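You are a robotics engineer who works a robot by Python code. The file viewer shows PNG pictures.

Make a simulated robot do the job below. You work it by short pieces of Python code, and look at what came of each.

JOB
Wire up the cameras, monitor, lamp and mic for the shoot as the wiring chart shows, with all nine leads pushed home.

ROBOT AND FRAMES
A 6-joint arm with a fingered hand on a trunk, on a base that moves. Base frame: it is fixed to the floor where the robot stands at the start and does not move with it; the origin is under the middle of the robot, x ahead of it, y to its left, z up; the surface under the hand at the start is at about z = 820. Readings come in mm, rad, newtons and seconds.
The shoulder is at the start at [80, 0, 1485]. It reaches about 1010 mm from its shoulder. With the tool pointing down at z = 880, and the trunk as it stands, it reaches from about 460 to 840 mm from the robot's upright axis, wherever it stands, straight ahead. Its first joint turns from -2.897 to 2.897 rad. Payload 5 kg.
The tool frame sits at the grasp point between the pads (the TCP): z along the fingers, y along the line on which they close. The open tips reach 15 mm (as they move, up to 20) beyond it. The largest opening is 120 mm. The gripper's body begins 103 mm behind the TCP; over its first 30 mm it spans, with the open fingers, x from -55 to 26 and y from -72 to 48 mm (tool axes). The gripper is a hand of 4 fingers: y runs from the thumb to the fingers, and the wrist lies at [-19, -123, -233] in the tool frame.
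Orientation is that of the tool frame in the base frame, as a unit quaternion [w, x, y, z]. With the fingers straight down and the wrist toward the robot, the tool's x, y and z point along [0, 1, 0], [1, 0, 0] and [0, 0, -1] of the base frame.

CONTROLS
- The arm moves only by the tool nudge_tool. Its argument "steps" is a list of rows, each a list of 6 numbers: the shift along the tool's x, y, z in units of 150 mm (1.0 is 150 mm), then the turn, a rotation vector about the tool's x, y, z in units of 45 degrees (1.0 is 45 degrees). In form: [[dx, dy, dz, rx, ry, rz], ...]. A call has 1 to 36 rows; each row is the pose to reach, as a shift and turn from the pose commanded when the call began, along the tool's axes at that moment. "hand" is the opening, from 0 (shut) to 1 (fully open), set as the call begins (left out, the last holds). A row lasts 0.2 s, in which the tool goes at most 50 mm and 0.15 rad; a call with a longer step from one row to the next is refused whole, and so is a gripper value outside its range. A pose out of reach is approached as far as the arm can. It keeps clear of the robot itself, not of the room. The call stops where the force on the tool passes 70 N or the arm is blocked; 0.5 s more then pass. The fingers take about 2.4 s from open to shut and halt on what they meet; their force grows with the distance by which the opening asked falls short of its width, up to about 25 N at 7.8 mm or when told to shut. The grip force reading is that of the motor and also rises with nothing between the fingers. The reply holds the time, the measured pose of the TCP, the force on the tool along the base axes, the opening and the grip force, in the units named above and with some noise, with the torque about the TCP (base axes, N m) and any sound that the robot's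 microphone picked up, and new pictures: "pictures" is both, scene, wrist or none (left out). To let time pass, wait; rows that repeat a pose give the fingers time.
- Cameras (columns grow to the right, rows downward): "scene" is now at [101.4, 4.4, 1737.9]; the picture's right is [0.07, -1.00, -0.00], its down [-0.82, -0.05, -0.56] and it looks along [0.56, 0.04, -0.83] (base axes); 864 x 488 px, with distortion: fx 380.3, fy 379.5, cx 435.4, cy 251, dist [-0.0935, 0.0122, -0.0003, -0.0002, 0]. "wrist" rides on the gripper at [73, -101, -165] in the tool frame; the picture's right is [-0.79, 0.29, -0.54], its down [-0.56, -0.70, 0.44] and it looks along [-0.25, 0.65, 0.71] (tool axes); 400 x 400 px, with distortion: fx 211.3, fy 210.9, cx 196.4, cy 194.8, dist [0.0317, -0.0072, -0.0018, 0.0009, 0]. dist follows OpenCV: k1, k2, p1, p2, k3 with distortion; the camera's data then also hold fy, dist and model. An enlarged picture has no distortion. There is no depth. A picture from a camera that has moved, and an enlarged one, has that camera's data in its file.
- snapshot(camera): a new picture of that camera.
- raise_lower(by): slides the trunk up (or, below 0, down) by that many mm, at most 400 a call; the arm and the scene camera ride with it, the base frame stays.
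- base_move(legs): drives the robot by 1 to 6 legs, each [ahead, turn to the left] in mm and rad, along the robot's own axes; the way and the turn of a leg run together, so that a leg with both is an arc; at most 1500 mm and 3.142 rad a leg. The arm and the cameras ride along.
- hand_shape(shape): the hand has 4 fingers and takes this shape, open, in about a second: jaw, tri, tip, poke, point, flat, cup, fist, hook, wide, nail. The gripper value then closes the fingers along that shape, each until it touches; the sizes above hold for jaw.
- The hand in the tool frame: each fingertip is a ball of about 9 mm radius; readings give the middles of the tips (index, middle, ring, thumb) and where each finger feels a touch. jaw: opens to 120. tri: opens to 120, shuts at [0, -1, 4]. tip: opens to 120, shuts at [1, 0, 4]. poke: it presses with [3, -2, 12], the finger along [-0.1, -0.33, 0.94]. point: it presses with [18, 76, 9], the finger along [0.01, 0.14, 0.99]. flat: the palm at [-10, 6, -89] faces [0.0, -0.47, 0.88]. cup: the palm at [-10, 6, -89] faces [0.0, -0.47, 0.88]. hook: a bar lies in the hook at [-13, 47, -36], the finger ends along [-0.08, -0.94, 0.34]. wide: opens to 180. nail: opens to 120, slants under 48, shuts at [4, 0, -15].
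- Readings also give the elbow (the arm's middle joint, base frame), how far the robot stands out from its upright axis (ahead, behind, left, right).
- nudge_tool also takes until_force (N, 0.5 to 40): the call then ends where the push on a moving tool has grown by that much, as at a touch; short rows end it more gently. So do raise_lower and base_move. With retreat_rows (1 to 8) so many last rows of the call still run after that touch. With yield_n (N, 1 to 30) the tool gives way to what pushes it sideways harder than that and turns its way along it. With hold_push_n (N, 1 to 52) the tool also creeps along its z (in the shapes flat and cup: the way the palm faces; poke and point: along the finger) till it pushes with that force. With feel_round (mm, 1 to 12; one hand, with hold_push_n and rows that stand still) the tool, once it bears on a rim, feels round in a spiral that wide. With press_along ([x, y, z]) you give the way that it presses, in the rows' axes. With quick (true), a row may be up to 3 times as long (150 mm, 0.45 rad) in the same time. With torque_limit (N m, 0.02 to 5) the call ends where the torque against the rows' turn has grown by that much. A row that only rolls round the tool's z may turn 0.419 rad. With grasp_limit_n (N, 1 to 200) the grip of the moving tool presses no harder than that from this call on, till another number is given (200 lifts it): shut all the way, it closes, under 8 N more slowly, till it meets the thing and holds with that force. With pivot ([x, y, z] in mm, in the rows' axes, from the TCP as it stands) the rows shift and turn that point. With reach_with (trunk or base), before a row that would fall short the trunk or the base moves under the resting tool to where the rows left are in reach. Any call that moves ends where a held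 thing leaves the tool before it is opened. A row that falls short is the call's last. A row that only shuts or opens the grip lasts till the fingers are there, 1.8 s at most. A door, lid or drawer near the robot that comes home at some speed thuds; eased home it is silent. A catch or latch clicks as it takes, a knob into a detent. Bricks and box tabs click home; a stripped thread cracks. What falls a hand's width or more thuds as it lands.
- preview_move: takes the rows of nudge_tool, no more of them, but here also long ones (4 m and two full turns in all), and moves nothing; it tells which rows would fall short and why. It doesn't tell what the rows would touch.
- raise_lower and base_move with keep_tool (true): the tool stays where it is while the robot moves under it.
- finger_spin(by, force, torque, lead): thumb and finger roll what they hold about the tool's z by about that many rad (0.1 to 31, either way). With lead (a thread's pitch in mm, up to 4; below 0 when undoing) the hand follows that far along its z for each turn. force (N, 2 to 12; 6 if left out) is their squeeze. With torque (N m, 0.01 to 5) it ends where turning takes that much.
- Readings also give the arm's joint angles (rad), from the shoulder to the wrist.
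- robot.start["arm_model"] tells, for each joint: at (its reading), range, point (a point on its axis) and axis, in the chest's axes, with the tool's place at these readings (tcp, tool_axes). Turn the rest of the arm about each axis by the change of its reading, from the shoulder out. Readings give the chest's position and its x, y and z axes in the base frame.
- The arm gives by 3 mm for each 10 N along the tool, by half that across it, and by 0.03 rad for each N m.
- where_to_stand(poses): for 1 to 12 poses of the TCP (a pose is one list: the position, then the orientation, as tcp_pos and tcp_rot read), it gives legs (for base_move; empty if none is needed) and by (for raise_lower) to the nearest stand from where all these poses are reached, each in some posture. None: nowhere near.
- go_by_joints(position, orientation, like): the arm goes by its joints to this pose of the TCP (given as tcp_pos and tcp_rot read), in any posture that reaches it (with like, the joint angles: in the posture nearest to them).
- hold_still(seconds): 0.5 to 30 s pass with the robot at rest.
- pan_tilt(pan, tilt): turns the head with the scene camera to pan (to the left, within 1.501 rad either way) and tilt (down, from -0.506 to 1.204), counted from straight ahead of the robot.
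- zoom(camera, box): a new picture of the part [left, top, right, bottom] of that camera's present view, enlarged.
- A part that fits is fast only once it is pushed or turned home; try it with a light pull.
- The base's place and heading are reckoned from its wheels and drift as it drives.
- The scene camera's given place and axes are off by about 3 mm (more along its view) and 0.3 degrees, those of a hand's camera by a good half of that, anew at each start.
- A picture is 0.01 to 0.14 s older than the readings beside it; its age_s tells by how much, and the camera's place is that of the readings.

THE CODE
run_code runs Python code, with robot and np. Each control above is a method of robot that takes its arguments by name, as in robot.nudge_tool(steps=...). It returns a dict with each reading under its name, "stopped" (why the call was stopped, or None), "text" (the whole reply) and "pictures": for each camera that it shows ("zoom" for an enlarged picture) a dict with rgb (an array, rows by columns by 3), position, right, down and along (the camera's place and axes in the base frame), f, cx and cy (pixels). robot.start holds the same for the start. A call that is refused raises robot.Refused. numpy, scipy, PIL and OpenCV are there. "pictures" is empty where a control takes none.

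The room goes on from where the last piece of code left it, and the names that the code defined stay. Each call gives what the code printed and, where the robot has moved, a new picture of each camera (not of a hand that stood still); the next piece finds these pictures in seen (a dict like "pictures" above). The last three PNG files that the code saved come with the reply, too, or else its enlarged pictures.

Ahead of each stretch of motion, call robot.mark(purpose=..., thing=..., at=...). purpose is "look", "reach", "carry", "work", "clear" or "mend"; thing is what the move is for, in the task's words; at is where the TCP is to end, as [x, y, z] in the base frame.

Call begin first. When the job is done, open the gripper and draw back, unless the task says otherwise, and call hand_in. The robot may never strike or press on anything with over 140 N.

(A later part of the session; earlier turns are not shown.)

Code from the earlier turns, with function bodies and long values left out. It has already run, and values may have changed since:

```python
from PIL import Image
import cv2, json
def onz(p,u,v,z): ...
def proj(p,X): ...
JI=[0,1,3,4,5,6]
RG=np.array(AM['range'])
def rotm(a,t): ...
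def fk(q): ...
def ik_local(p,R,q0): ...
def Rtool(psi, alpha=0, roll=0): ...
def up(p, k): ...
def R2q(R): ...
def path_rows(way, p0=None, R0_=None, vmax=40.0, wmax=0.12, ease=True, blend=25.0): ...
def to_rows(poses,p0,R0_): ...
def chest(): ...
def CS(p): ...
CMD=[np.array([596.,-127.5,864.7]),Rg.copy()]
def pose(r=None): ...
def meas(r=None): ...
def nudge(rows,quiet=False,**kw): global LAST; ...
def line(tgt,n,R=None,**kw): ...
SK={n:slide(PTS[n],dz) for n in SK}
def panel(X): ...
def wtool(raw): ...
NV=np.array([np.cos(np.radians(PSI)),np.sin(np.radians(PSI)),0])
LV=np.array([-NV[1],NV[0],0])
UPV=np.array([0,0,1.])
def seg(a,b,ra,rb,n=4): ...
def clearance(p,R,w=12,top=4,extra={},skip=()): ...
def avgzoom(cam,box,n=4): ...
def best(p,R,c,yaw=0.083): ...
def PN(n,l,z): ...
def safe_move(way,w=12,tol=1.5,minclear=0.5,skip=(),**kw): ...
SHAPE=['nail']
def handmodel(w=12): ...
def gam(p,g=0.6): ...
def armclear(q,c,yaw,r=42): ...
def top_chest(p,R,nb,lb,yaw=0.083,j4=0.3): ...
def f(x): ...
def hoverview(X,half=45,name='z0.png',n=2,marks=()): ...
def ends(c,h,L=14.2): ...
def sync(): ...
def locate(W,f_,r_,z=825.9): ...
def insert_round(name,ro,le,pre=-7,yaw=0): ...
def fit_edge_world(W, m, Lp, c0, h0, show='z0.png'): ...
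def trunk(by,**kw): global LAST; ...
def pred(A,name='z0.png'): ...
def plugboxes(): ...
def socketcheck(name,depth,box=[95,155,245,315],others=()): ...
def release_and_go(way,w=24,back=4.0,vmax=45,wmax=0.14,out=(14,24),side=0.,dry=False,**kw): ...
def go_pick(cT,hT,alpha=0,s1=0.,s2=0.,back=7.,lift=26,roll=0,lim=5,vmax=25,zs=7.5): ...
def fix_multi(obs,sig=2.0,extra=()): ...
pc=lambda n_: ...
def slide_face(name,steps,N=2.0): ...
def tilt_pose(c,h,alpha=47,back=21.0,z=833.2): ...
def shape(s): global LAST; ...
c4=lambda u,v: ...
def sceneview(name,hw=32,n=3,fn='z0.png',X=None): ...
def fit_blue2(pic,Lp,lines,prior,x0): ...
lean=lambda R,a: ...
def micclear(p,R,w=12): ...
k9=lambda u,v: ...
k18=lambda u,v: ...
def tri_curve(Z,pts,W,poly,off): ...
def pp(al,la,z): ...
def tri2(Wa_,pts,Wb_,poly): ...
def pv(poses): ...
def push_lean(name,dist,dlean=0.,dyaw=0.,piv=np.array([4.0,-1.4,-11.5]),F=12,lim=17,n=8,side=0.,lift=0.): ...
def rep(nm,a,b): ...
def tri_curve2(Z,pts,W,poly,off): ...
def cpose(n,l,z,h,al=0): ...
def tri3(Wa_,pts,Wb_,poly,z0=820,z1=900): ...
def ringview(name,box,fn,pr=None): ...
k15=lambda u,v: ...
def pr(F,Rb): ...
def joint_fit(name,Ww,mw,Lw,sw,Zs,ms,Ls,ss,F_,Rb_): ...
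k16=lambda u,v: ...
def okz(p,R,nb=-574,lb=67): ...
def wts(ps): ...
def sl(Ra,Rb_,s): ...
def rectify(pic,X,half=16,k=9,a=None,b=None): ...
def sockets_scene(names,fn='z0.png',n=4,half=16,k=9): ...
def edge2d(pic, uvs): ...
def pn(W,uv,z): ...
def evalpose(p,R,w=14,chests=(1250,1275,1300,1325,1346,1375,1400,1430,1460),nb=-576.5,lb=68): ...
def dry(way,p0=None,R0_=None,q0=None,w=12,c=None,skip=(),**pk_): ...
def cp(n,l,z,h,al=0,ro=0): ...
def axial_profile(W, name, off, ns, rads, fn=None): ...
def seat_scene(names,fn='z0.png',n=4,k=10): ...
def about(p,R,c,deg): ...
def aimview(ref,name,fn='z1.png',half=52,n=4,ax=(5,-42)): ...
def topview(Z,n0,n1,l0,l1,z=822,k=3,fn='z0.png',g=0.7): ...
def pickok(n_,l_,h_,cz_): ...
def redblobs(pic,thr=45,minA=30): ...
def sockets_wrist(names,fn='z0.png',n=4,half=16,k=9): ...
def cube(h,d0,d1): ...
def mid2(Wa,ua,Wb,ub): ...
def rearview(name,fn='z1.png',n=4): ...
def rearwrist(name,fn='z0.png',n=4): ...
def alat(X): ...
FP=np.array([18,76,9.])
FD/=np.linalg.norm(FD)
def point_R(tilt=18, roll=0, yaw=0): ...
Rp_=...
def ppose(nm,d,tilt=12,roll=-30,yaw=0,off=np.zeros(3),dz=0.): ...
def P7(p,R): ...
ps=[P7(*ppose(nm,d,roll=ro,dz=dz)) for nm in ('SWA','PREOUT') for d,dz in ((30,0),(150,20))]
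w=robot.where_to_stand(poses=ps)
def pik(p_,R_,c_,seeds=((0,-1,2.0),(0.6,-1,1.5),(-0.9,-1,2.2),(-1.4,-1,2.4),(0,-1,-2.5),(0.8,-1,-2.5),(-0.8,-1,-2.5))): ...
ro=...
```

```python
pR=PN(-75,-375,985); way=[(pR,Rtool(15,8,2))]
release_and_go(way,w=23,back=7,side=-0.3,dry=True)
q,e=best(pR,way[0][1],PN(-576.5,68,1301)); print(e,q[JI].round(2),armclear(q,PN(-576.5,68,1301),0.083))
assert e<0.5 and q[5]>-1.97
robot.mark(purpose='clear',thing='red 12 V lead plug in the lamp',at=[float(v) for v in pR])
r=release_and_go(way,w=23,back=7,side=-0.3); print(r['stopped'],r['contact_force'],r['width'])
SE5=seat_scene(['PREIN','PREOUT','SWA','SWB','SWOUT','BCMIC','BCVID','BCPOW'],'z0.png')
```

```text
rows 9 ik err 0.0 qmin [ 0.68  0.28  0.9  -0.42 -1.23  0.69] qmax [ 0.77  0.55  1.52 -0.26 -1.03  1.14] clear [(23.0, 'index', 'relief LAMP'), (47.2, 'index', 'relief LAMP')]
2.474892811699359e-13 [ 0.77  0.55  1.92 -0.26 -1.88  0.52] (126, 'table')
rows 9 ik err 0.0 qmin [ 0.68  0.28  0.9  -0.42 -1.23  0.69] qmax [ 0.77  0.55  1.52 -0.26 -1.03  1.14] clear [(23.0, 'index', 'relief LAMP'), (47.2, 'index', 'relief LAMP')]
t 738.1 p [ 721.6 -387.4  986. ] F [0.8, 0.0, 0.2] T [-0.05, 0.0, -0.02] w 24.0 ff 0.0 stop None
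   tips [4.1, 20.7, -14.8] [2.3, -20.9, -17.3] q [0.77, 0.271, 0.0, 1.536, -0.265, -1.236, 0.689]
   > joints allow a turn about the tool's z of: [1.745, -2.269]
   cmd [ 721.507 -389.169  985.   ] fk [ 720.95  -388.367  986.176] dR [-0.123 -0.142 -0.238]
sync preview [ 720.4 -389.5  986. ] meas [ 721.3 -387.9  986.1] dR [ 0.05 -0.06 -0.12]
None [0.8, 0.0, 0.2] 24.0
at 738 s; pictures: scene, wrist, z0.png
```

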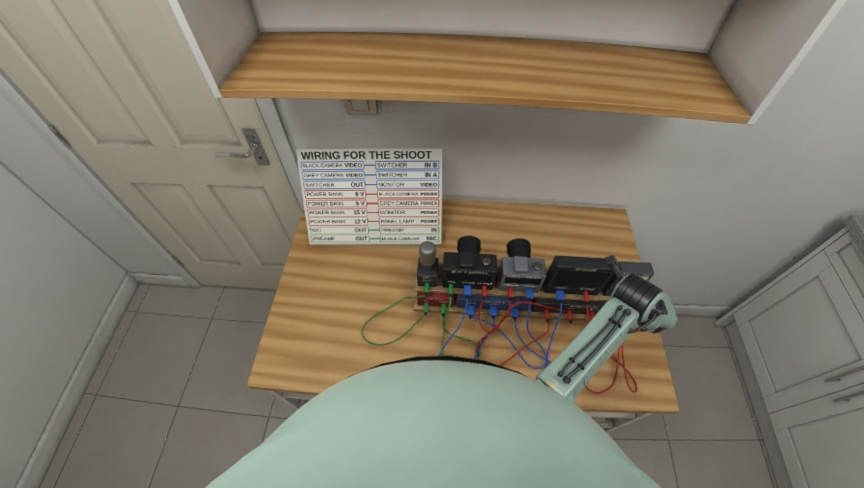

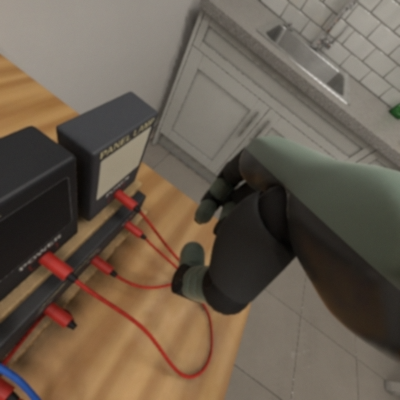

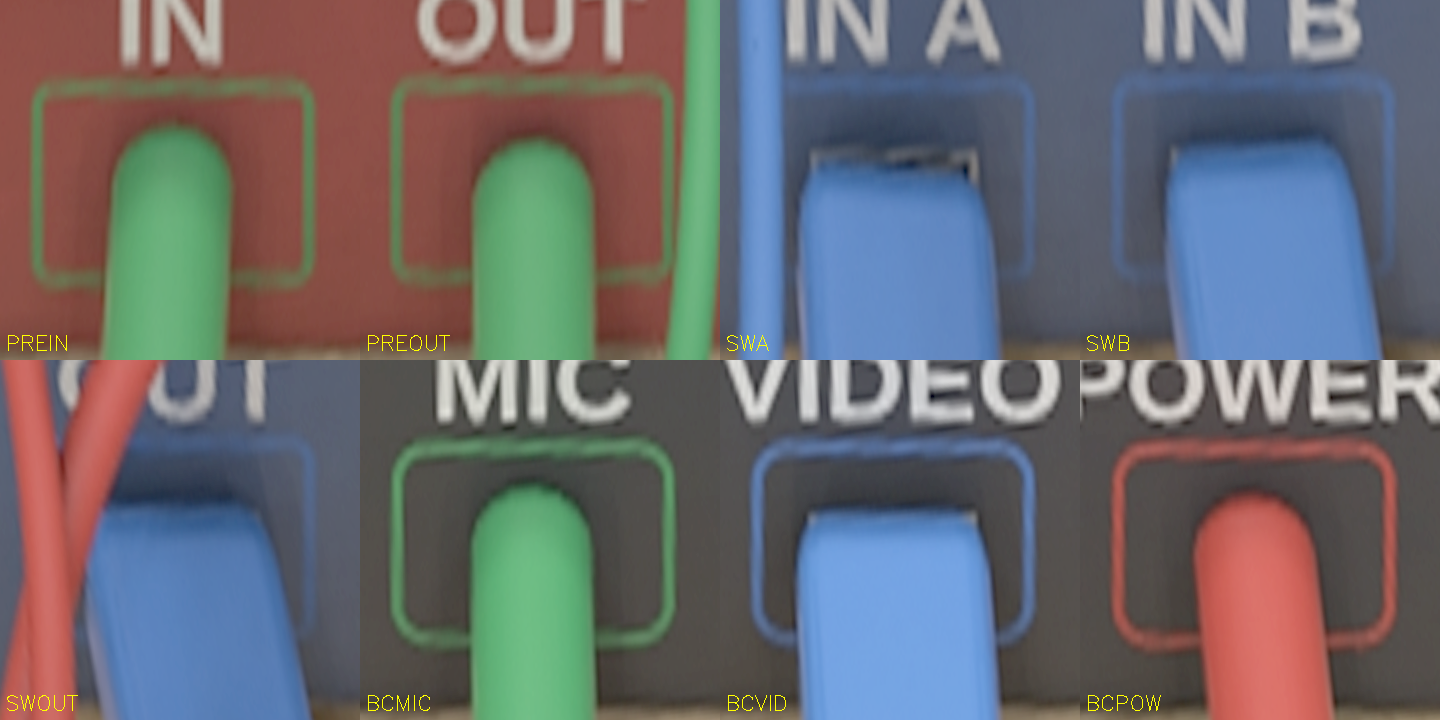

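```python
SW3=sockets_wrist(['MONPOW','LAMP','V12','V15'],'z0.png')
ZA=CS(avgzoom('scene',[390,275,540,359],6)); Image.fromarray(gam(ZA,0.8)).save('z1.png')
```

```text
MONPOW view dir [  71.  -30. -242.]
LAMP view dir [  71. -128. -242.]
V12 view dir [  45.  -68. -309.]
V15 view dir [  45. -132. -309.]
at 738 s; pictures: z0.png, z1.png
```

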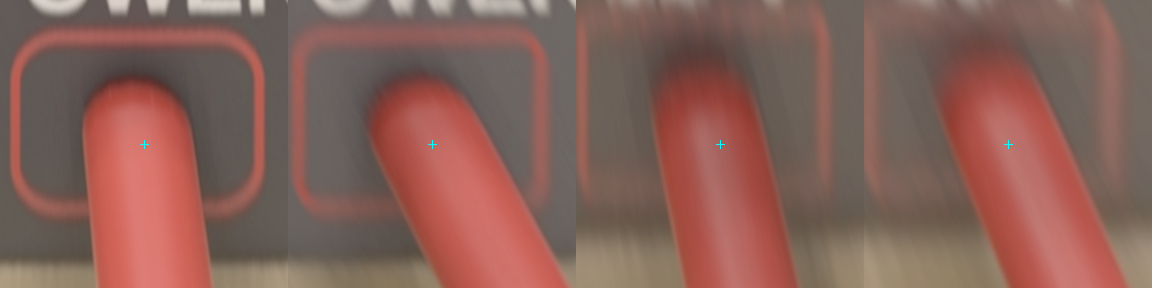

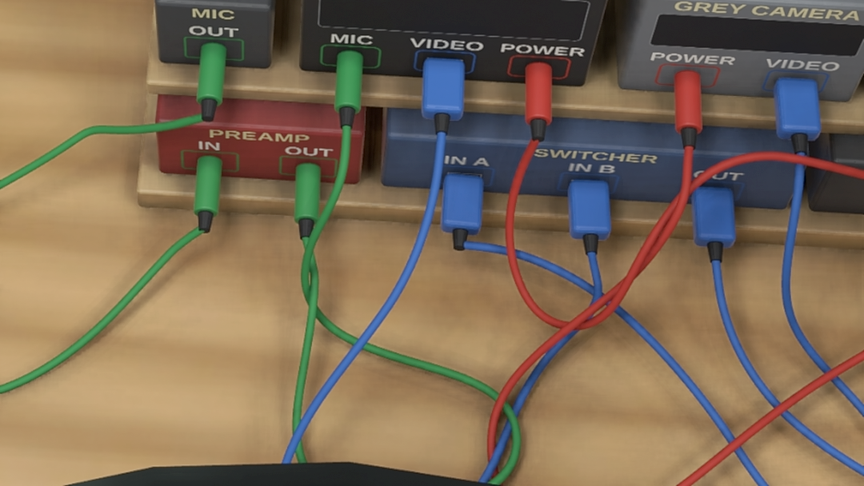

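```python
p_,R_=ppose('SWA',46,tilt=15,roll=35)
robot.mark(purpose='reach',thing='blue plug in switcher IN A, to push it fully home',at=[float(v) for v in p_])
r=trunk(-254,keep_tool=True); sync(); print(r['joint angles'])
ZB=CS(avgzoom('scene',[385,215,565,316],6)); Image.fromarray(gam(ZB,0.8)).save('z1.png')
SE6=seat_scene(['PREIN','PREOUT','SWA','SWB'],'z0.png')
```

```text
trunk [186.2, 10.1, 1305.1] stop None cmd [ 720.9 -388.7  986. ] meas [ 721.  -388.8  987.2] F [0.0, -0.4, -0.1]
sync preview [ 720.4 -389.2  986. ] meas [ 721.  -388.8  987.2] dR [ 0.   -0.02 -0.04]
[0.771, 0.545, 0.0, 1.925, -0.262, -1.878, 0.52]
at 742 s; pictures: scene, wrist, z1.png, z0.png
```

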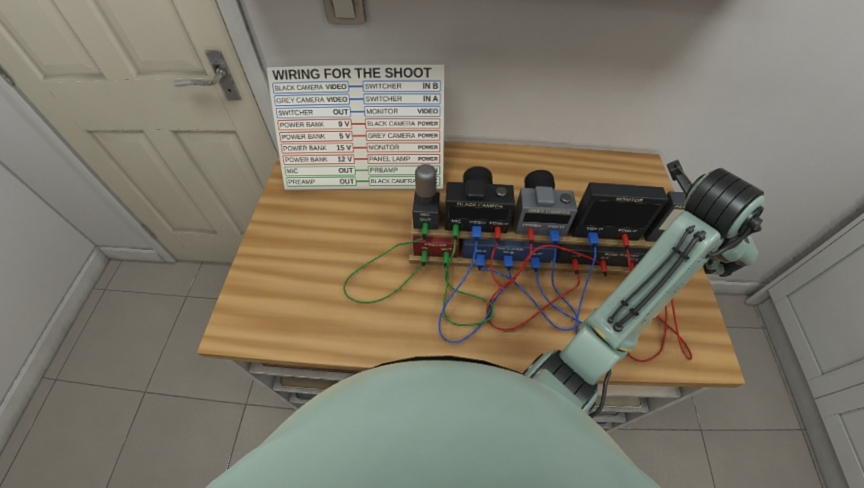

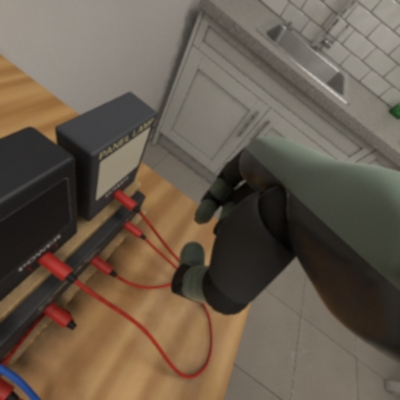

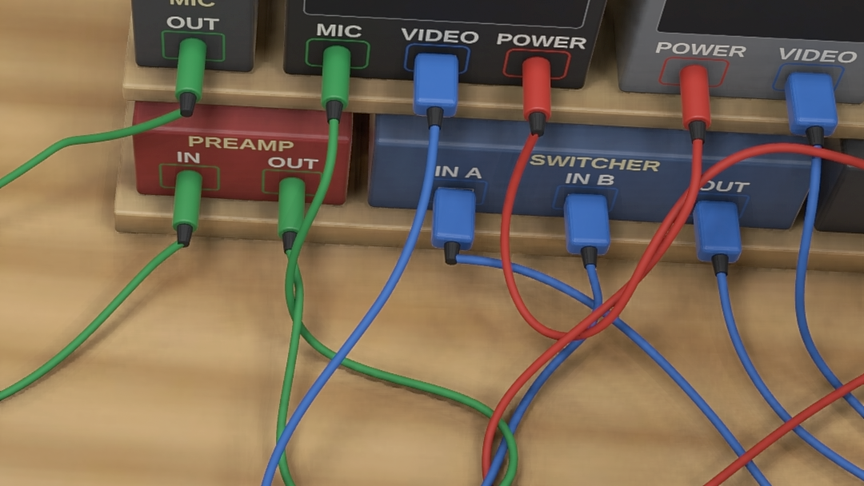

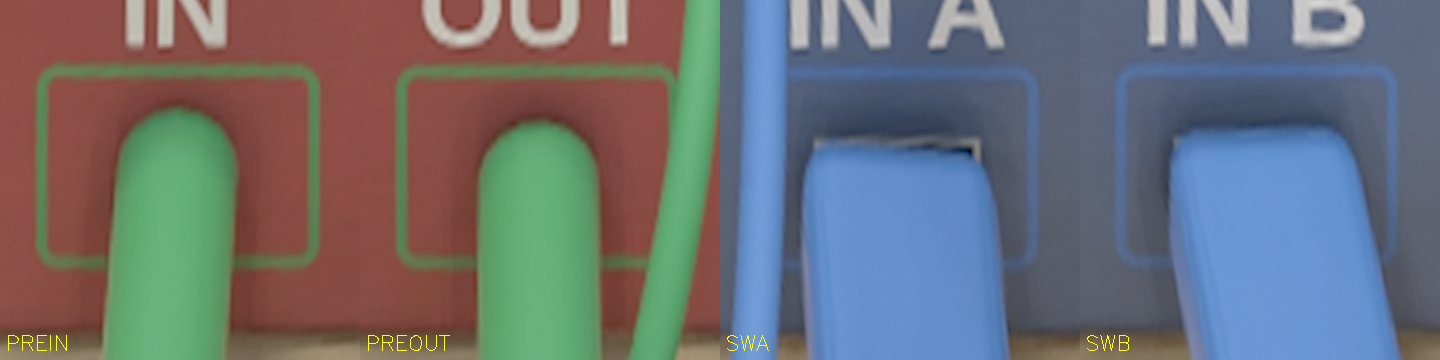

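```python
r=robot.base_move(legs=[[-190,0]]); LAST=r; print(r['stopped'],r['robot x, y, heading'],r['chest position'],r['tcp_pos'])
shape('point'); print(LAST['text'])
CMD[0],CMD[1]=meas(); sync()
```

```text
None [-7.6, -7.5, 0.084] [-4.6, -6.1, 1305.5] [531.0, -405.8, 985.6]
point 0.1 [[17.7, 79.6, -2.5], [-12.4, -9.3, -61.7], [-33.1, -12.7, -67.8], [23.1, 39.2, -33.3]]
clock: 745.7
tcp_pos: [529.4, -406.1, 985.7]
tcp_rot: [-0.026, 0.989, 0.127, 0.067]
contact_force: [1.1, -0.5, 0.8]
ft_torque: [0.01, -0.01, 0.01]
width: 0.1
finger_force: 0.1
shape: point
fingertips: [[17.7, 79.6, -2.5], [-12.4, -9.3, -61.7], [-33.1, -12.7, -67.8], [23.1, 39.2, -33.3]]
joint angles: [0.771, 0.543, 0.0, 1.925, -0.262, -1.878, 0.52]
elbow: [259.8, -151.3, 972.9]
trunk travel left (down, up): [-584.0, 256.0]
robot x, y, heading: [-7.5, -7.5, 0.084]
stands out: [543.0, 296.0, 338.0, 532.0]
chest position: [-6.2, -5.2, 1305.9]
chest axes: [[0.9963, 0.0856, 0.0], [-0.0856, 0.9963, 0.0], [0.0, 0.0, 1.0]]
head pan, tilt: [0.066, 0.972]
sync preview [ 528.7 -405.   986.1] meas [ 529.2 -404.9  986.3] dR [ 0.04  0.02 -0.05]
at 746 s; pictures: scene, wrist
```

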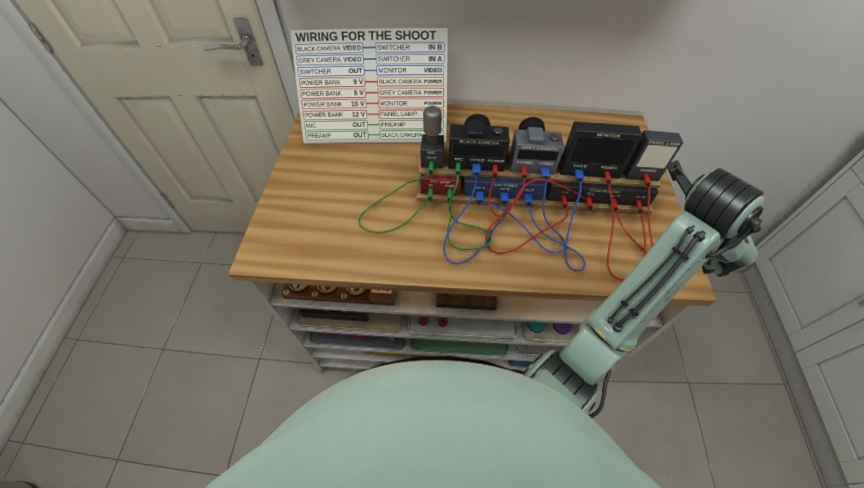

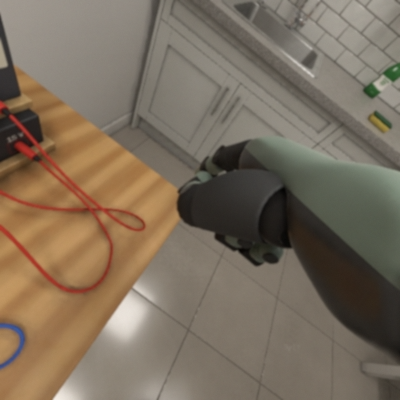

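```python
SS=sockets_scene(['PREIN','PREOUT','SWA','SWB','MICOUT','BCMIC','BCVID','V15'],'z0.png')
ZC=CS(avgzoom('scene',[400,150,560,240],6)); Image.fromarray(gam(ZC,0.8)).save('z1.png')
raw=up(avgzoom('wrist',[150,130,300,280],2),2); Pw_=wtool(raw); img=gam(raw,0.6).copy()
for X in LAST['fingertips']+[[18,76,9],[18,81,6.5],[18,84,28]]:
    u,v=proj(Pw_,np.array(X,float)); cv2.drawMarker(img,(int(round(u)),int(round(v))),(0,255,255),cv2.MARKER_CROSS,11,1); print(X,round(u),round(v))
Image.fromarray(img).save('z2.png')
```

```text
PREIN view dir (n,l,z) [ 666.   52. -701.]
PREOUT view dir (n,l,z) [ 666.    4. -701.]
SWA view dir (n,l,z) [ 666.  -72. -701.]
SWB view dir (n,l,z) [ 666. -133. -701.]
MICOUT view dir (n,l,z) [ 691.   51. -634.]
BCMIC view dir (n,l,z) [ 692.  -13. -634.]
BCVID view dir (n,l,z) [ 692.  -58. -634.]
V15 view dir (n,l,z) [ 667. -475. -701.]
[17.7, 79.6, -2.5] 278 241
[-12.4, -9.3, -61.7] 510 556
[-33.1, -12.7, -67.8] 646 638
[23.1, 39.2, -33.3] 289 280
[18, 76, 9] 245 276
[18, 81, 6.5] 257 256
[18, 84, 28] 213 292
at 746 s; pictures: z1.png, z2.png
```

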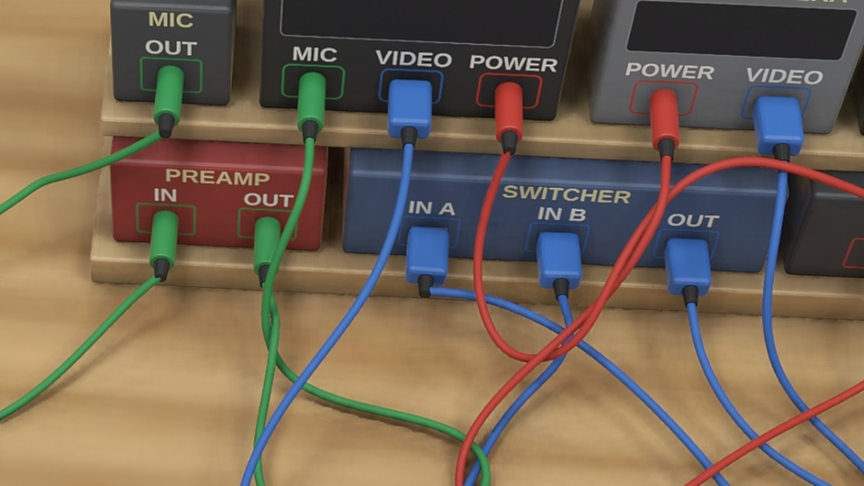

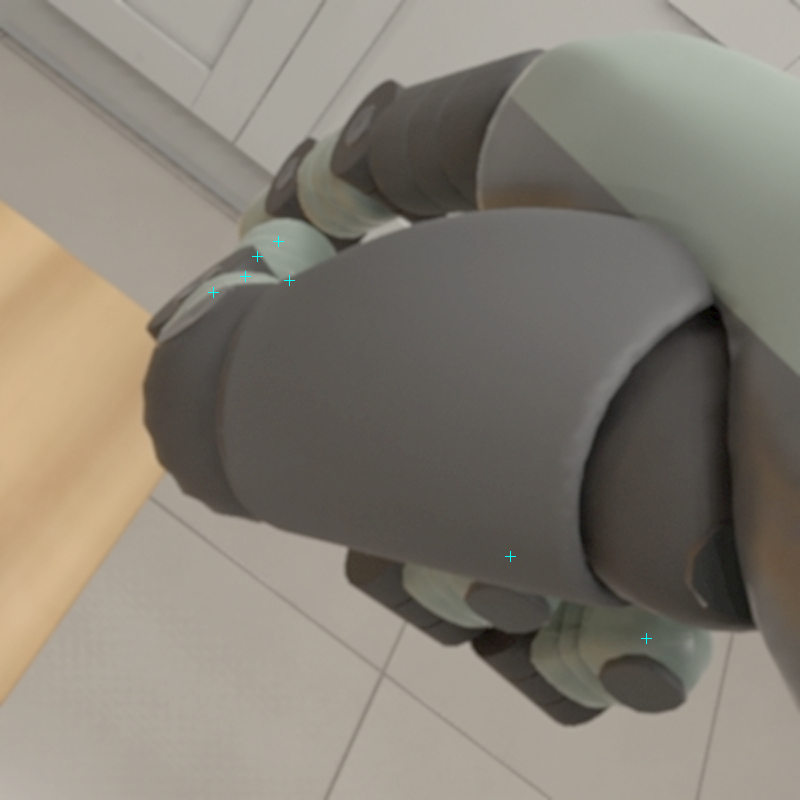

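```python
tiles=[]
for nm in ['PREIN','PREOUT','SWA','SWB','MICOUT','BCMIC','BCVID','V15']:
    im=rectify(SS[nm],SK[nm],18,9); im=(255*(im/255.)**0.55).astype(np.uint8).copy(); cv2.drawMarker(im,(162,162),(0,255,255),cv2.MARKER_CROSS,9,1); tiles.append(im)
Image.fromarray(np.vstack([np.hstack(tiles[:4]),np.hstack(tiles[4:])])).save('reg.png')
for nm,Z_,uvs in (('A',ZA,{'SWA':(459,245),'SWB':(590,250),'PREIN':(205,228),'BCVID':(441,130),'BCMIC':(346,124),'BCPOW':(537,138)}),('B',ZB,{'SWA':(452,260),'SWB':(589,264),'PREIN':(184,241),'BCVID':(434,124),'BCMIC':(334,118),'BCPOW':(537,131)}),('C',ZC,{'SWA':(425,291),'SWB':(561,293),'PREIN':(160,276),'BCVID':(408,139),'BCMIC':(310,134),'BCPOW':(510,149)})):
    print(nm,{k:(panel(onz(Z_,*uv,SK[k][2]))-panel(SK[k]))[:2].round(1).tolist() for k,uv in uvs.items()})
```

```text
A {'SWA': [-36.7, 2.5], 'SWB': [-35.2, 0.3], 'PREIN': [-35.8, 0.0], 'BCVID': [-36.2, 1.5], 'BCMIC': [-35.9, 1.0], 'BCPOW': [-37.4, 1.6]}
B {'SWA': [-36.9, 1.6], 'SWB': [-34.9, -0.4], 'PREIN': [-34.7, -0.1], 'BCVID': [-35.3, 1.1], 'BCMIC': [-34.9, 0.4], 'BCPOW': [-36.1, 0.7]}
C {'SWA': [-38.5, 2.7], 'SWB': [-35.4, 0.3], 'PREIN': [-37.5, 1.1], 'BCVID': [-35.0, 1.9], 'BCMIC': [-34.8, 1.2], 'BCPOW': [-38.1, 1.1]}
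at 746 s; pictures: reg.png
```

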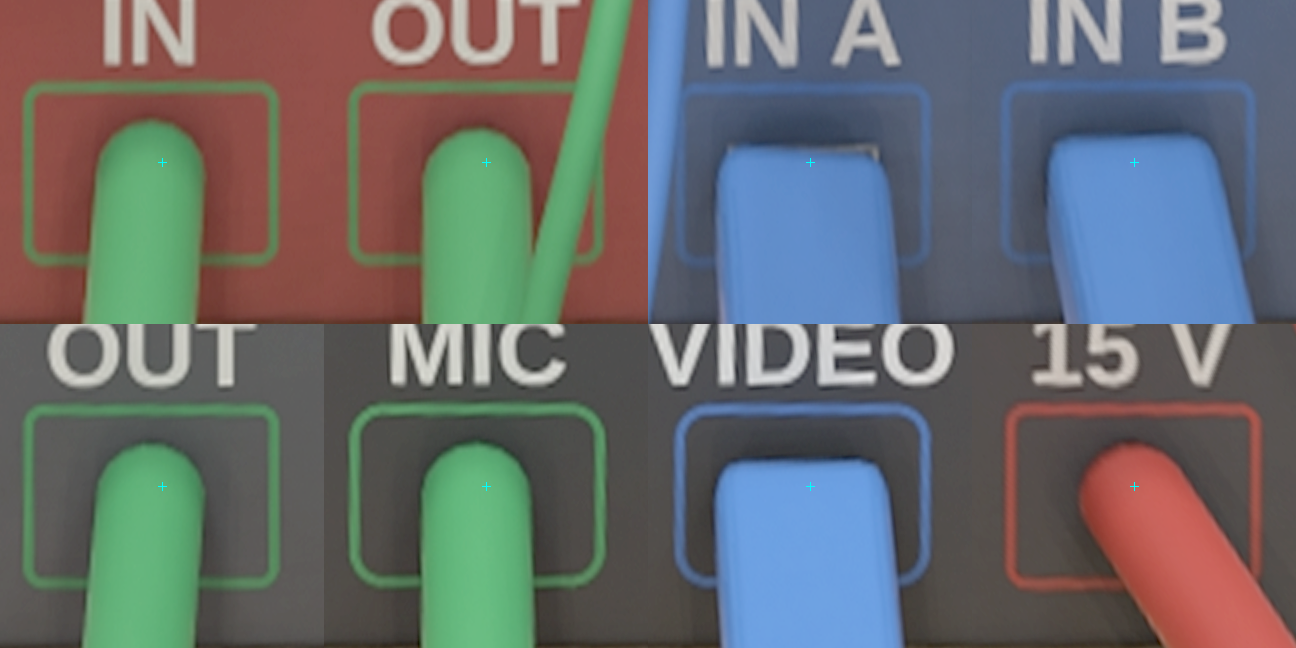

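```python
FB=np.array(LAST['fingertips'][0],float)
if '_hm2' not in globals(): _hm2=handmodel
def handmodel(w=12):
    M=_hm2(w)
    if SHAPE[0]=='point':
        M['index']=seg(tuple(FB),(17,76,-27),9,10.5)+seg((17,76,-27),(16,68,-55),10.5,12)+seg((16,68,-55),(10,42,-100),12,15,6)
        M['thumb']=seg((23,39,-33),(22,12,-27),9,12)+seg((22,12,-27),(16,-22,-45),12,15)+seg((16,-22,-45),(2,-38,-90),15,24)+seg((2,-38,-90),(2,-35,-112),24,22,3)
    return M
OFF2=LV*1.0+UPV*1.0-NV*2.5
def bpose(nm,d,tilt=15,roll=-25,yaw=0,dl=0.,dz=0.):
    R=point_R(tilt,roll,yaw); return SK[nm]+OFF2-NV*d+LV*dl+UPV*dz-R@FB,R
for nm,ro,ya in (('SWA',-25,3),('SWA',-35,3),('PREOUT',-45,0),('PREOUT',-50,-4)):
    for d,dz in ((44,0),(120,18),(170,30)):
        p_,R_=bpose(nm,d,15,ro,ya,dz=dz); q,e,E=pik(p_,R_,chest()[0]); print(nm,ro,d,round(e,1),q[JI].round(2),'elbow',(E-panel(chest()[0])).round()[:2],clearance(p_,R_,12,2))
p0,R0_=pose(); pH,RH=bpose('SWA',112,15,-28,3,dz=16)
Rm=sl(R0_,RH,0.55); way=[(PN(-215,-170,950)-Rm@FB,Rm),(bpose('SWA',160,15,-28,3,dl=-12,dz=36)[0],sl(R0_,RH,0.96)),(pH,RH)]
q=dry(way,vmax=45,wmax=0.13,blend=40.)
rows=to_rows(path_rows(way,p0,R0_,45,0.13,True,40.),p0,R0_); print(robot.preview_move(steps=rows)['text'])
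```

```text
SWA -25 44 0.0 [-0.06  0.19  1.93 -0.21 -1.28  2.81] elbow [193.   6.] [(-0.5, 'index', 'relief SWA'), (9.0, 'index', 'plug SWA')]
SWA -25 120 0.0 [-0.07  0.04  2.18 -0.21 -1.38  2.8 ] elbow [134.   4.] [(46.7, 'index', 'table'), (67.1, 'curled', 'table')]
SWA -25 170 0.0 [-0.08 -0.06  2.33 -0.22 -1.44  2.79] elbow [94.  1.] [(58.7, 'index', 'table'), (79.1, 'curled', 'table')]
SWA -35 44 0.0 [-0.11  0.16  1.91 -0.34 -1.22  2.74] elbow [182.  11.] [(-0.5, 'index', 'relief SWA'), (9.0, 'index', 'plug SWA')]
SWA -35 120 0.0 [-0.13  0.    2.16 -0.35 -1.31  2.73] elbow [120.   5.] [(46.7, 'index', 'table'), (56.7, 'curled', 'table')]
SWA -35 170 0.0 [-0.16 -0.1   2.31 -0.36 -1.36  2.73] elbow [78. -0.] [(58.7, 'index', 'table'), (68.7, 'curled', 'table')]
PREOUT -45 44 0.0 [-0.35  0.2   1.79 -0.65 -1.25  2.91] elbow [190.  40.] [(-0.5, 'index', 'relief PREOUT'), (9.0, 'index', 'plug PREOUT')]
PREOUT -45 120 0.0 [-0.42  0.05  2.03 -0.68 -1.36  2.9 ] elbow [133.  23.] [(46.6, 'curled', 'table'), (46.6, 'index', 'table')]
PREOUT -45 170 0.0 [-0.48 -0.05  2.18 -0.71 -1.43  2.91] elbow [97.  9.] [(58.6, 'curled', 'table'), (58.6, 'index', 'table')]
PREOUT -50 44 0.0 [-0.39  0.22  1.71 -0.77 -1.27  2.96] elbow [198.  49.] [(-0.5, 'index', 'relief PREOUT'), (9.0, 'index', 'plug PREOUT')]
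PREOUT -50 120 0.0 [-0.47  0.07  1.96 -0.8  -1.39  2.94] elbow [142.  31.] [(41.7, 'curled', 'table'), (46.1, 'palm', 'table')]
PREOUT -50 170 0.0 [-0.53 -0.02  2.11 -0.83 -1.47  2.94] elbow [107.  16.] [(53.7, 'curled', 'table'), (58.6, 'index', 'table')]
15 rows; err 9.3 q [-0.09 -0.    1.96 -0.25 -2.01  0.6 ] [ 0.75  0.52  2.39 -0.06 -1.35  2.78] (44.7, 'index', 'table') (213, 'table')
would fall short: row 4, 5, 6, 7, 8 (row 4: joint 5 at its end (1 is at the shoulder); short by 39.0 mm and 0.122 rad; another posture of the arm reaches the last pose; with reach_with the robot looks for a place from which the rows are in reach)
fingertips at the last pose, as now bent (base frame): [[650.0, -19.0, 873.0], [587.0, 38.0, 946.0], [577.0, 55.0, 941.0], [623.0, -10.0, 916.0]]
at 746 s; pictures: scene, wrist
```

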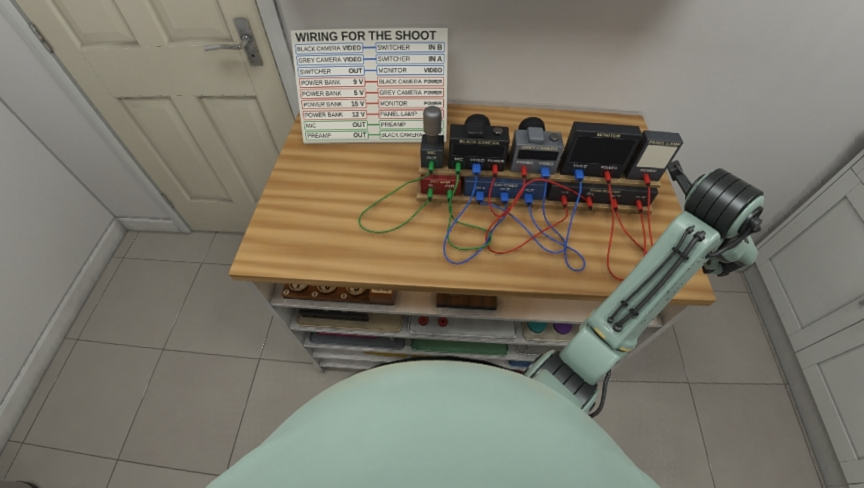

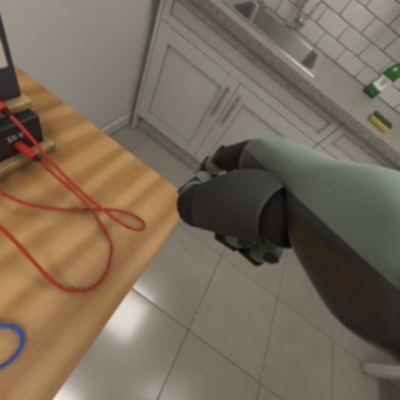

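```python
c_,yw=chest(); Rz=rotm(UPV,yw); qa=np.array(LAST['joint angles'])
pM,RM=bpose('SWA',150,15,-28,3,dl=-6,dz=38); qb,e,_=pik(pM,RM,c_); print(e,qb.round(2))
def fkw(q):
    o=fk(q); return Rz@o[0]+c_,Rz@o[1]
pa,Ra=fkw(qa); print((pa-p0).round(1))
way=[fkw(qa+(qb-qa)*s) for s in (0.25,0.5,0.75)]+[(pM,RM),(pH,RH)]
for p_,R_ in way: print(panel(p_+R_@FB).round(),clearance(p_,R_,12,1))
q=dry(way,vmax=45,wmax=0.13,blend=30.)
rows=to_rows(path_rows(way,p0,R0_,45,0.13,True,30.),p0,R0_); print(len(rows),robot.preview_move(steps=rows)['text'])
```

```text
2.3844990513752705e-13 [-0.08 -0.01  0.    2.29 -0.24 -1.43  2.75]
[0.1 1.3 0.7]
[-169. -349.  967.] [(138.3, 'index', 'table')]
[-135. -237.  944.] [(114.6, 'index', 'relief MONVID')]
[-130. -120.  920.] [(90.8, 'index', 'table')]
[-153.   -5.  896.] [(66.7, 'index', 'table')]
[-115.    1.  874.] [(44.7, 'index', 'table')]
16 rows; err 0.0 q [-0.09  0.    1.95 -0.25 -1.87  0.61] [ 0.74  0.52  2.27 -0.23 -1.35  2.78] (44.7, 'index', 'table') (213, 'table')
16 every row is in reach
fingertips at the last pose, as now bent (base frame): [[650.0, -19.0, 873.0], [587.0, 38.0, 946.0], [577.0, 55.0, 941.0], [623.0, -10.0, 916.0]]
at 746 s; pictures: scene, wrist
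```

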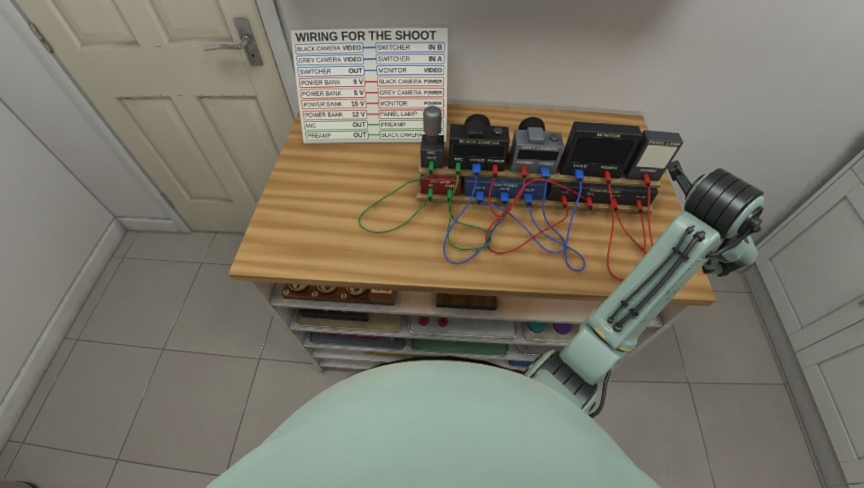

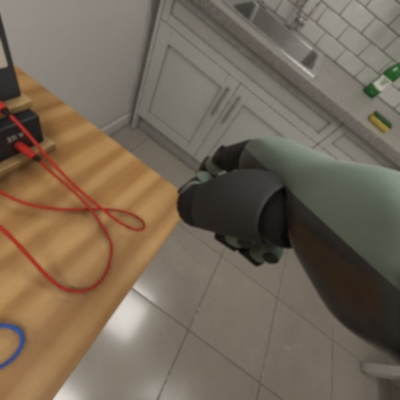

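```python
pM,RM=bpose('SWA',134,15,-28,3,dl=-14,dz=36); qb,e,_=pik(pM,RM,c_)
way=[fkw(qa+(qb-qa)*s) for s in (0.25,0.5,0.75)]+[(pM,RM),(pH,RH)]
way=[(p_-NV*k_,R_) for (p_,R_),k_ in zip(way,(4,14,16,0,0))]
for p_,R_ in way: print(panel(p_+R_@FB).round())
rows=to_rows(path_rows(way,p0,R0_,45,0.13,True,30.),p0,R0_); t_=robot.preview_move(steps=rows)['text']; print(t_[:60]); assert t_.startswith('every')
robot.mark(purpose='reach',thing='blue plug in switcher IN A, to push it fully home',at=[float(v) for v in pH])
r=safe_move(way,vmax=45,wmax=0.13,blend=30.); sync(); print(LAST['fingertips'])
Wh=hoverview(SK['SWA']-NV*25,half=60,name='z0.png',n=3,marks=[SK[nm]+OFF2-NV*d for nm in ('SWA','SWB','PREOUT') for d in (0,28,37)])
```

```text
[-172. -354.  968.]
[-143. -245.  945.]
[-136. -129.  920.]
[-137.  -13.  894.]
[-115.    1.  874.]
every row is in reach
fingertips at the last pose, as now be
ik err 0.0 q end [-0.08  0.04  2.15 -0.25 -1.35  2.78] clear (44.7, 'index', 'table')
t 749.4 p [650.5  35.7 934.8] F [0.9, -0.5, 0.0] T [-0.02, -0.02, -0.01] w 0.1 ff 0.1 stop None
   tips [17.3, 74.8, -0.4] [22.3, 36.0, -32.1] q [-0.087, 0.04, 0.0, 2.149, -0.257, -1.347, 2.786]
   > joints allow a turn about the tool's z of: [0.524, -1.92]
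   cmd [650.225  35.424 935.414] fk [649.994  36.11  934.735] dR [ 0.071 -0.387 -0.339]
sync preview [650.9  35.1 935.4] meas [650.2  35.9 934.8] dR [-0.01 -0.14 -0.14]
[[17.3, 74.8, -0.4], [-12.9, -7.9, -68.0], [-33.0, -11.7, -74.6], [22.3, 36.0, -32.1]]
mark [341.9 440.8]
mark [413.1 395.9]
mark [437.7 380.4]
mark [216.3 218.6]
mark [280.6 161.5]
mark [302.9 141.8]
mark [500.8 721.7]
mark [580.8 692.3]
mark [608.4 682.1]
at 749 s; pictures: scene, wrist, z0.png
```

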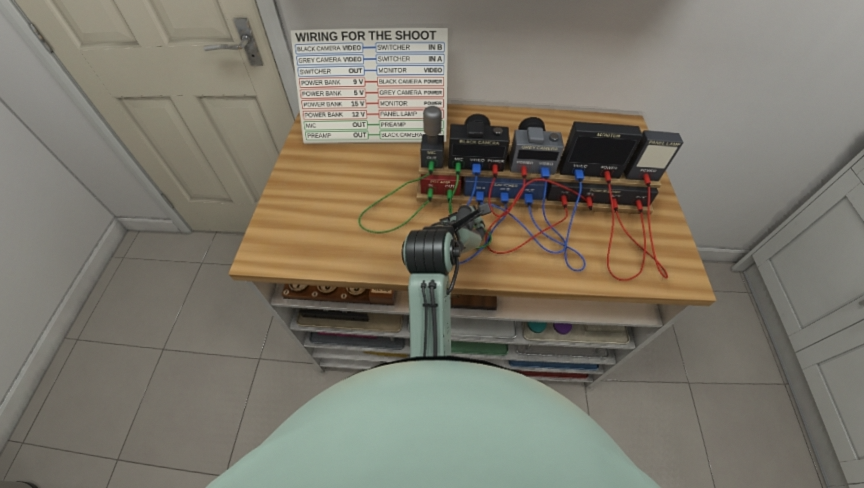

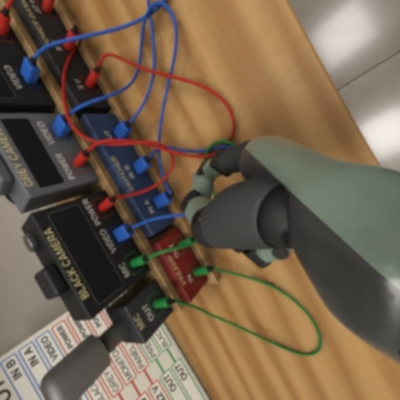

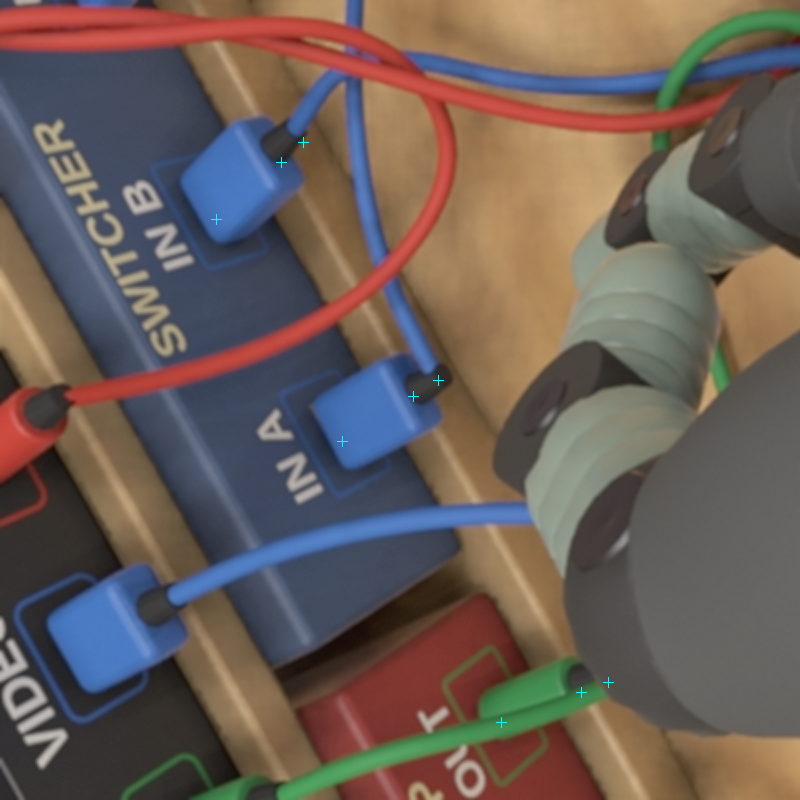

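```python
FB=np.array(LAST['fingertips'][0],float)
SW4=sockets_wrist(['PREOUT','SWA','SWB','BCVID'],'z1.png',half=18)
Wk=hoverview(SK['SWA']-NV*28,half=20,name='z0.png',n=4,marks=[SK['SWA']+OFF2-NV*d for d in (0,28,37)])
for z in (855,856.5,858): print(z,(panel(onz(Wh,442,376,z))-panel(SK['SWA'])).round(1),(panel(onz(Wh,294,132,z))-panel(SK['SWB'])).round(1))
print(panel(np.array(Wh['position'])))
```

```text
PREOUT view dir [ 256.   58. -225.]
SWA view dir [ 256.  -18. -224.]
SWB view dir [ 256.  -78. -225.]
BCVID view dir [ 282.   -3. -157.]
mark [204.5 536.5]
mark [418.  402.1]
mark [491.7 355.7]
855 [-38.7   0.5  -1.7] [-36.1  -2.9  -1.6]
856.5 [-40.2   0.6  -0.2] [-37.5  -2.4  -0.1]
858 [-41.6   0.7   1.3] [-39.   -1.8   1.4]
[-256.204   18.214 1081.151]
at 749 s; pictures: z1.png, z0.png
```

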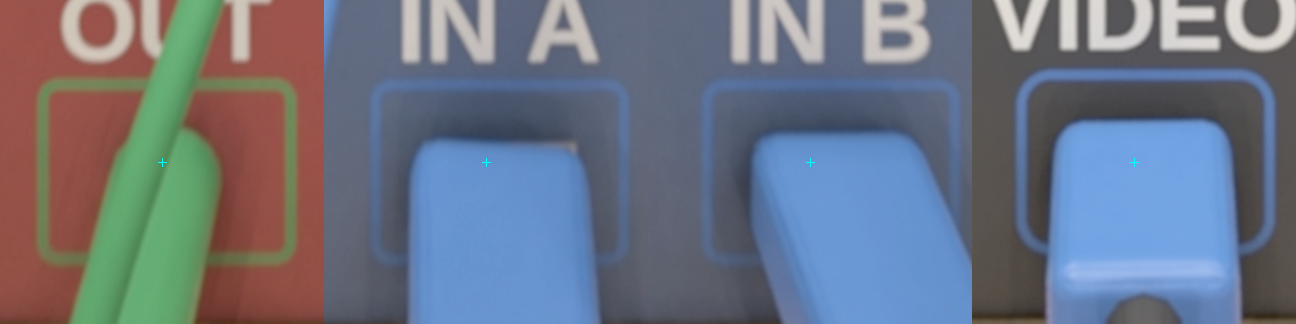

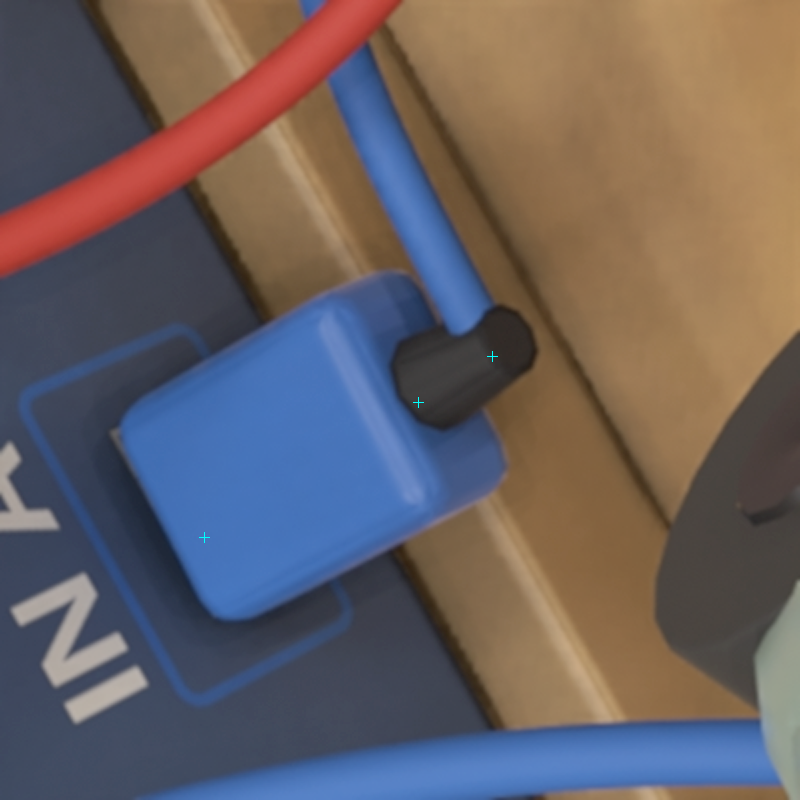

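```python
OFF2=np.zeros(3)
pA_,RA_=bpose('SWA',62,15,-28,3,dl=0.7,dz=0.2); pB_,_=bpose('SWA',44,15,-28,3,dl=0.7,dz=-0.3)
robot.mark(purpose='work',thing='blue plug in switcher IN A: push it fully home',at=[float(v) for v in pB_-NV*3.5])
p0,R0_=pose()
poses=[(p0+(pA_-p0)*s,RA_) for s in (0.3,0.6,0.85,1.0)]
r=nudge(to_rows(poses,p0,R0_),quiet=True); print(r['stopped'],r['contact_force'],r.get('touch'))
def ballnow(nm): 
    p_,R_=meas(); return (panel(p_+R_@np.array(LAST['fingertips'][0]))-panel(SK[nm])).round(1)
print(ballnow('SWA'))
r=line(pB_,7,until_force=2.5,quiet=True); CMD[1]=RA_; print((r['stopped'] or 'free')[:40],r['contact_force'],r.get('touch'),r['fingertips'][0],ballnow('SWA'))
Wk=hoverview(SK['SWA']-NV*20,half=28,name='z0.png',n=3)
```

```text
None [-0.2, 1.0, -0.4] None
[-61.7   0.5   0.9]
stopped in row 7: the force on the tool  [0.3, -0.1, -0.7] [[20.3, 74.3, 7.4], None, None, None] [18.3, 76.4, -1.4] [-50.2   0.6  -0.8]
at 752 s; pictures: scene, wrist, z0.png
```

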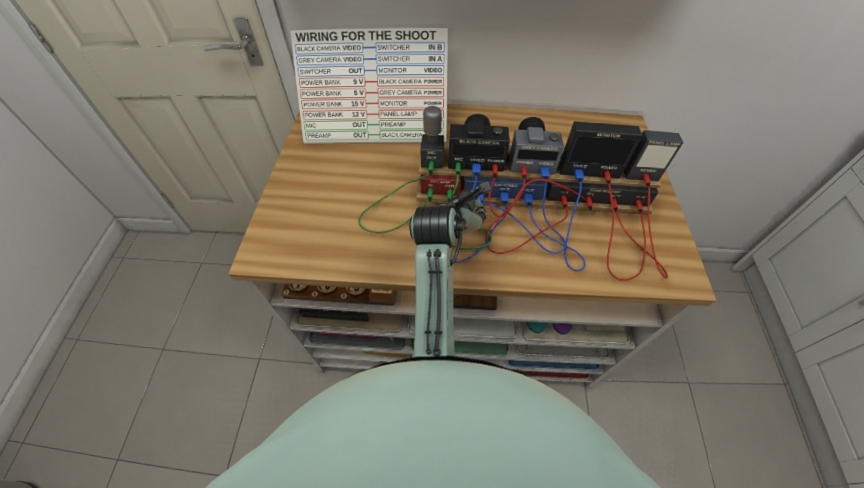

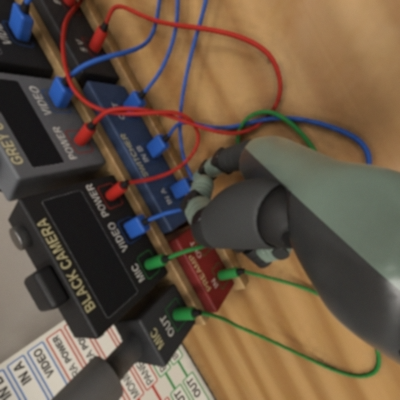

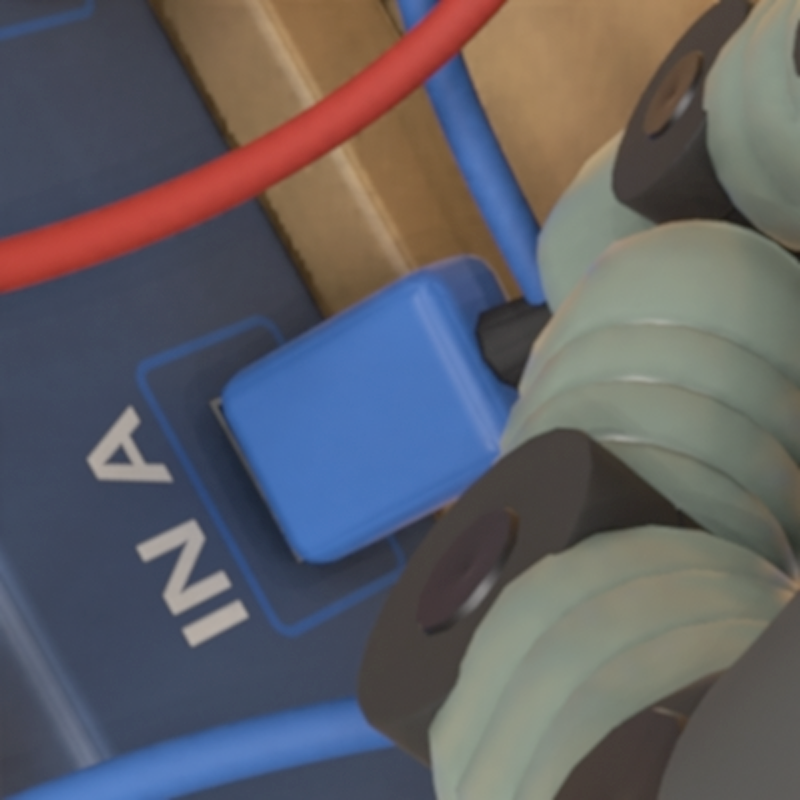

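```python
def fpress(nm,N,steps):
    p0,R0_=pose(); poses=[(p0+LV*a+UPV*b,R0_) for a,b in steps]
    r=nudge(to_rows(poses,p0,R0_),quiet=True,hold_push_n=N,press_along=[float(v) for v in R0_.T@NV]); CMD[1]=R0_
    known=('clock','tcp_pos','tcp_rot','contact_force','ft_torque','width','finger_force','shape','fingertips','joint','elbow','trunk travel','robot x','stands out','chest','head pan')
    print([l for l in r['text'].split('\n') if not l.startswith(known)],'F',r['contact_force'],'tip',r['fingertips'][0],'ball',ballnow(nm)); return r
r=fpress('SWA',11,[(-0.3,0.5),(-0.6,1.0),(-0.9,1.5),(-1.2,1.8),(-1.2,1.8),(-1.2,1.8)])
Wk=hoverview(SK['SWA']-NV*20,half=28,name='z0.png',n=3)
```

```text
['mean force: [-8.03, -0.76, -0.07]', 'touch: [[18.6, 74.4, 4.2], -, -, -]'] F [-8.6, -0.2, 0.3] tip [18.3, 76.4, -1.4] ball [-47.3  -3.8   0.8]
at 754 s; pictures: scene, wrist, z0.png
```

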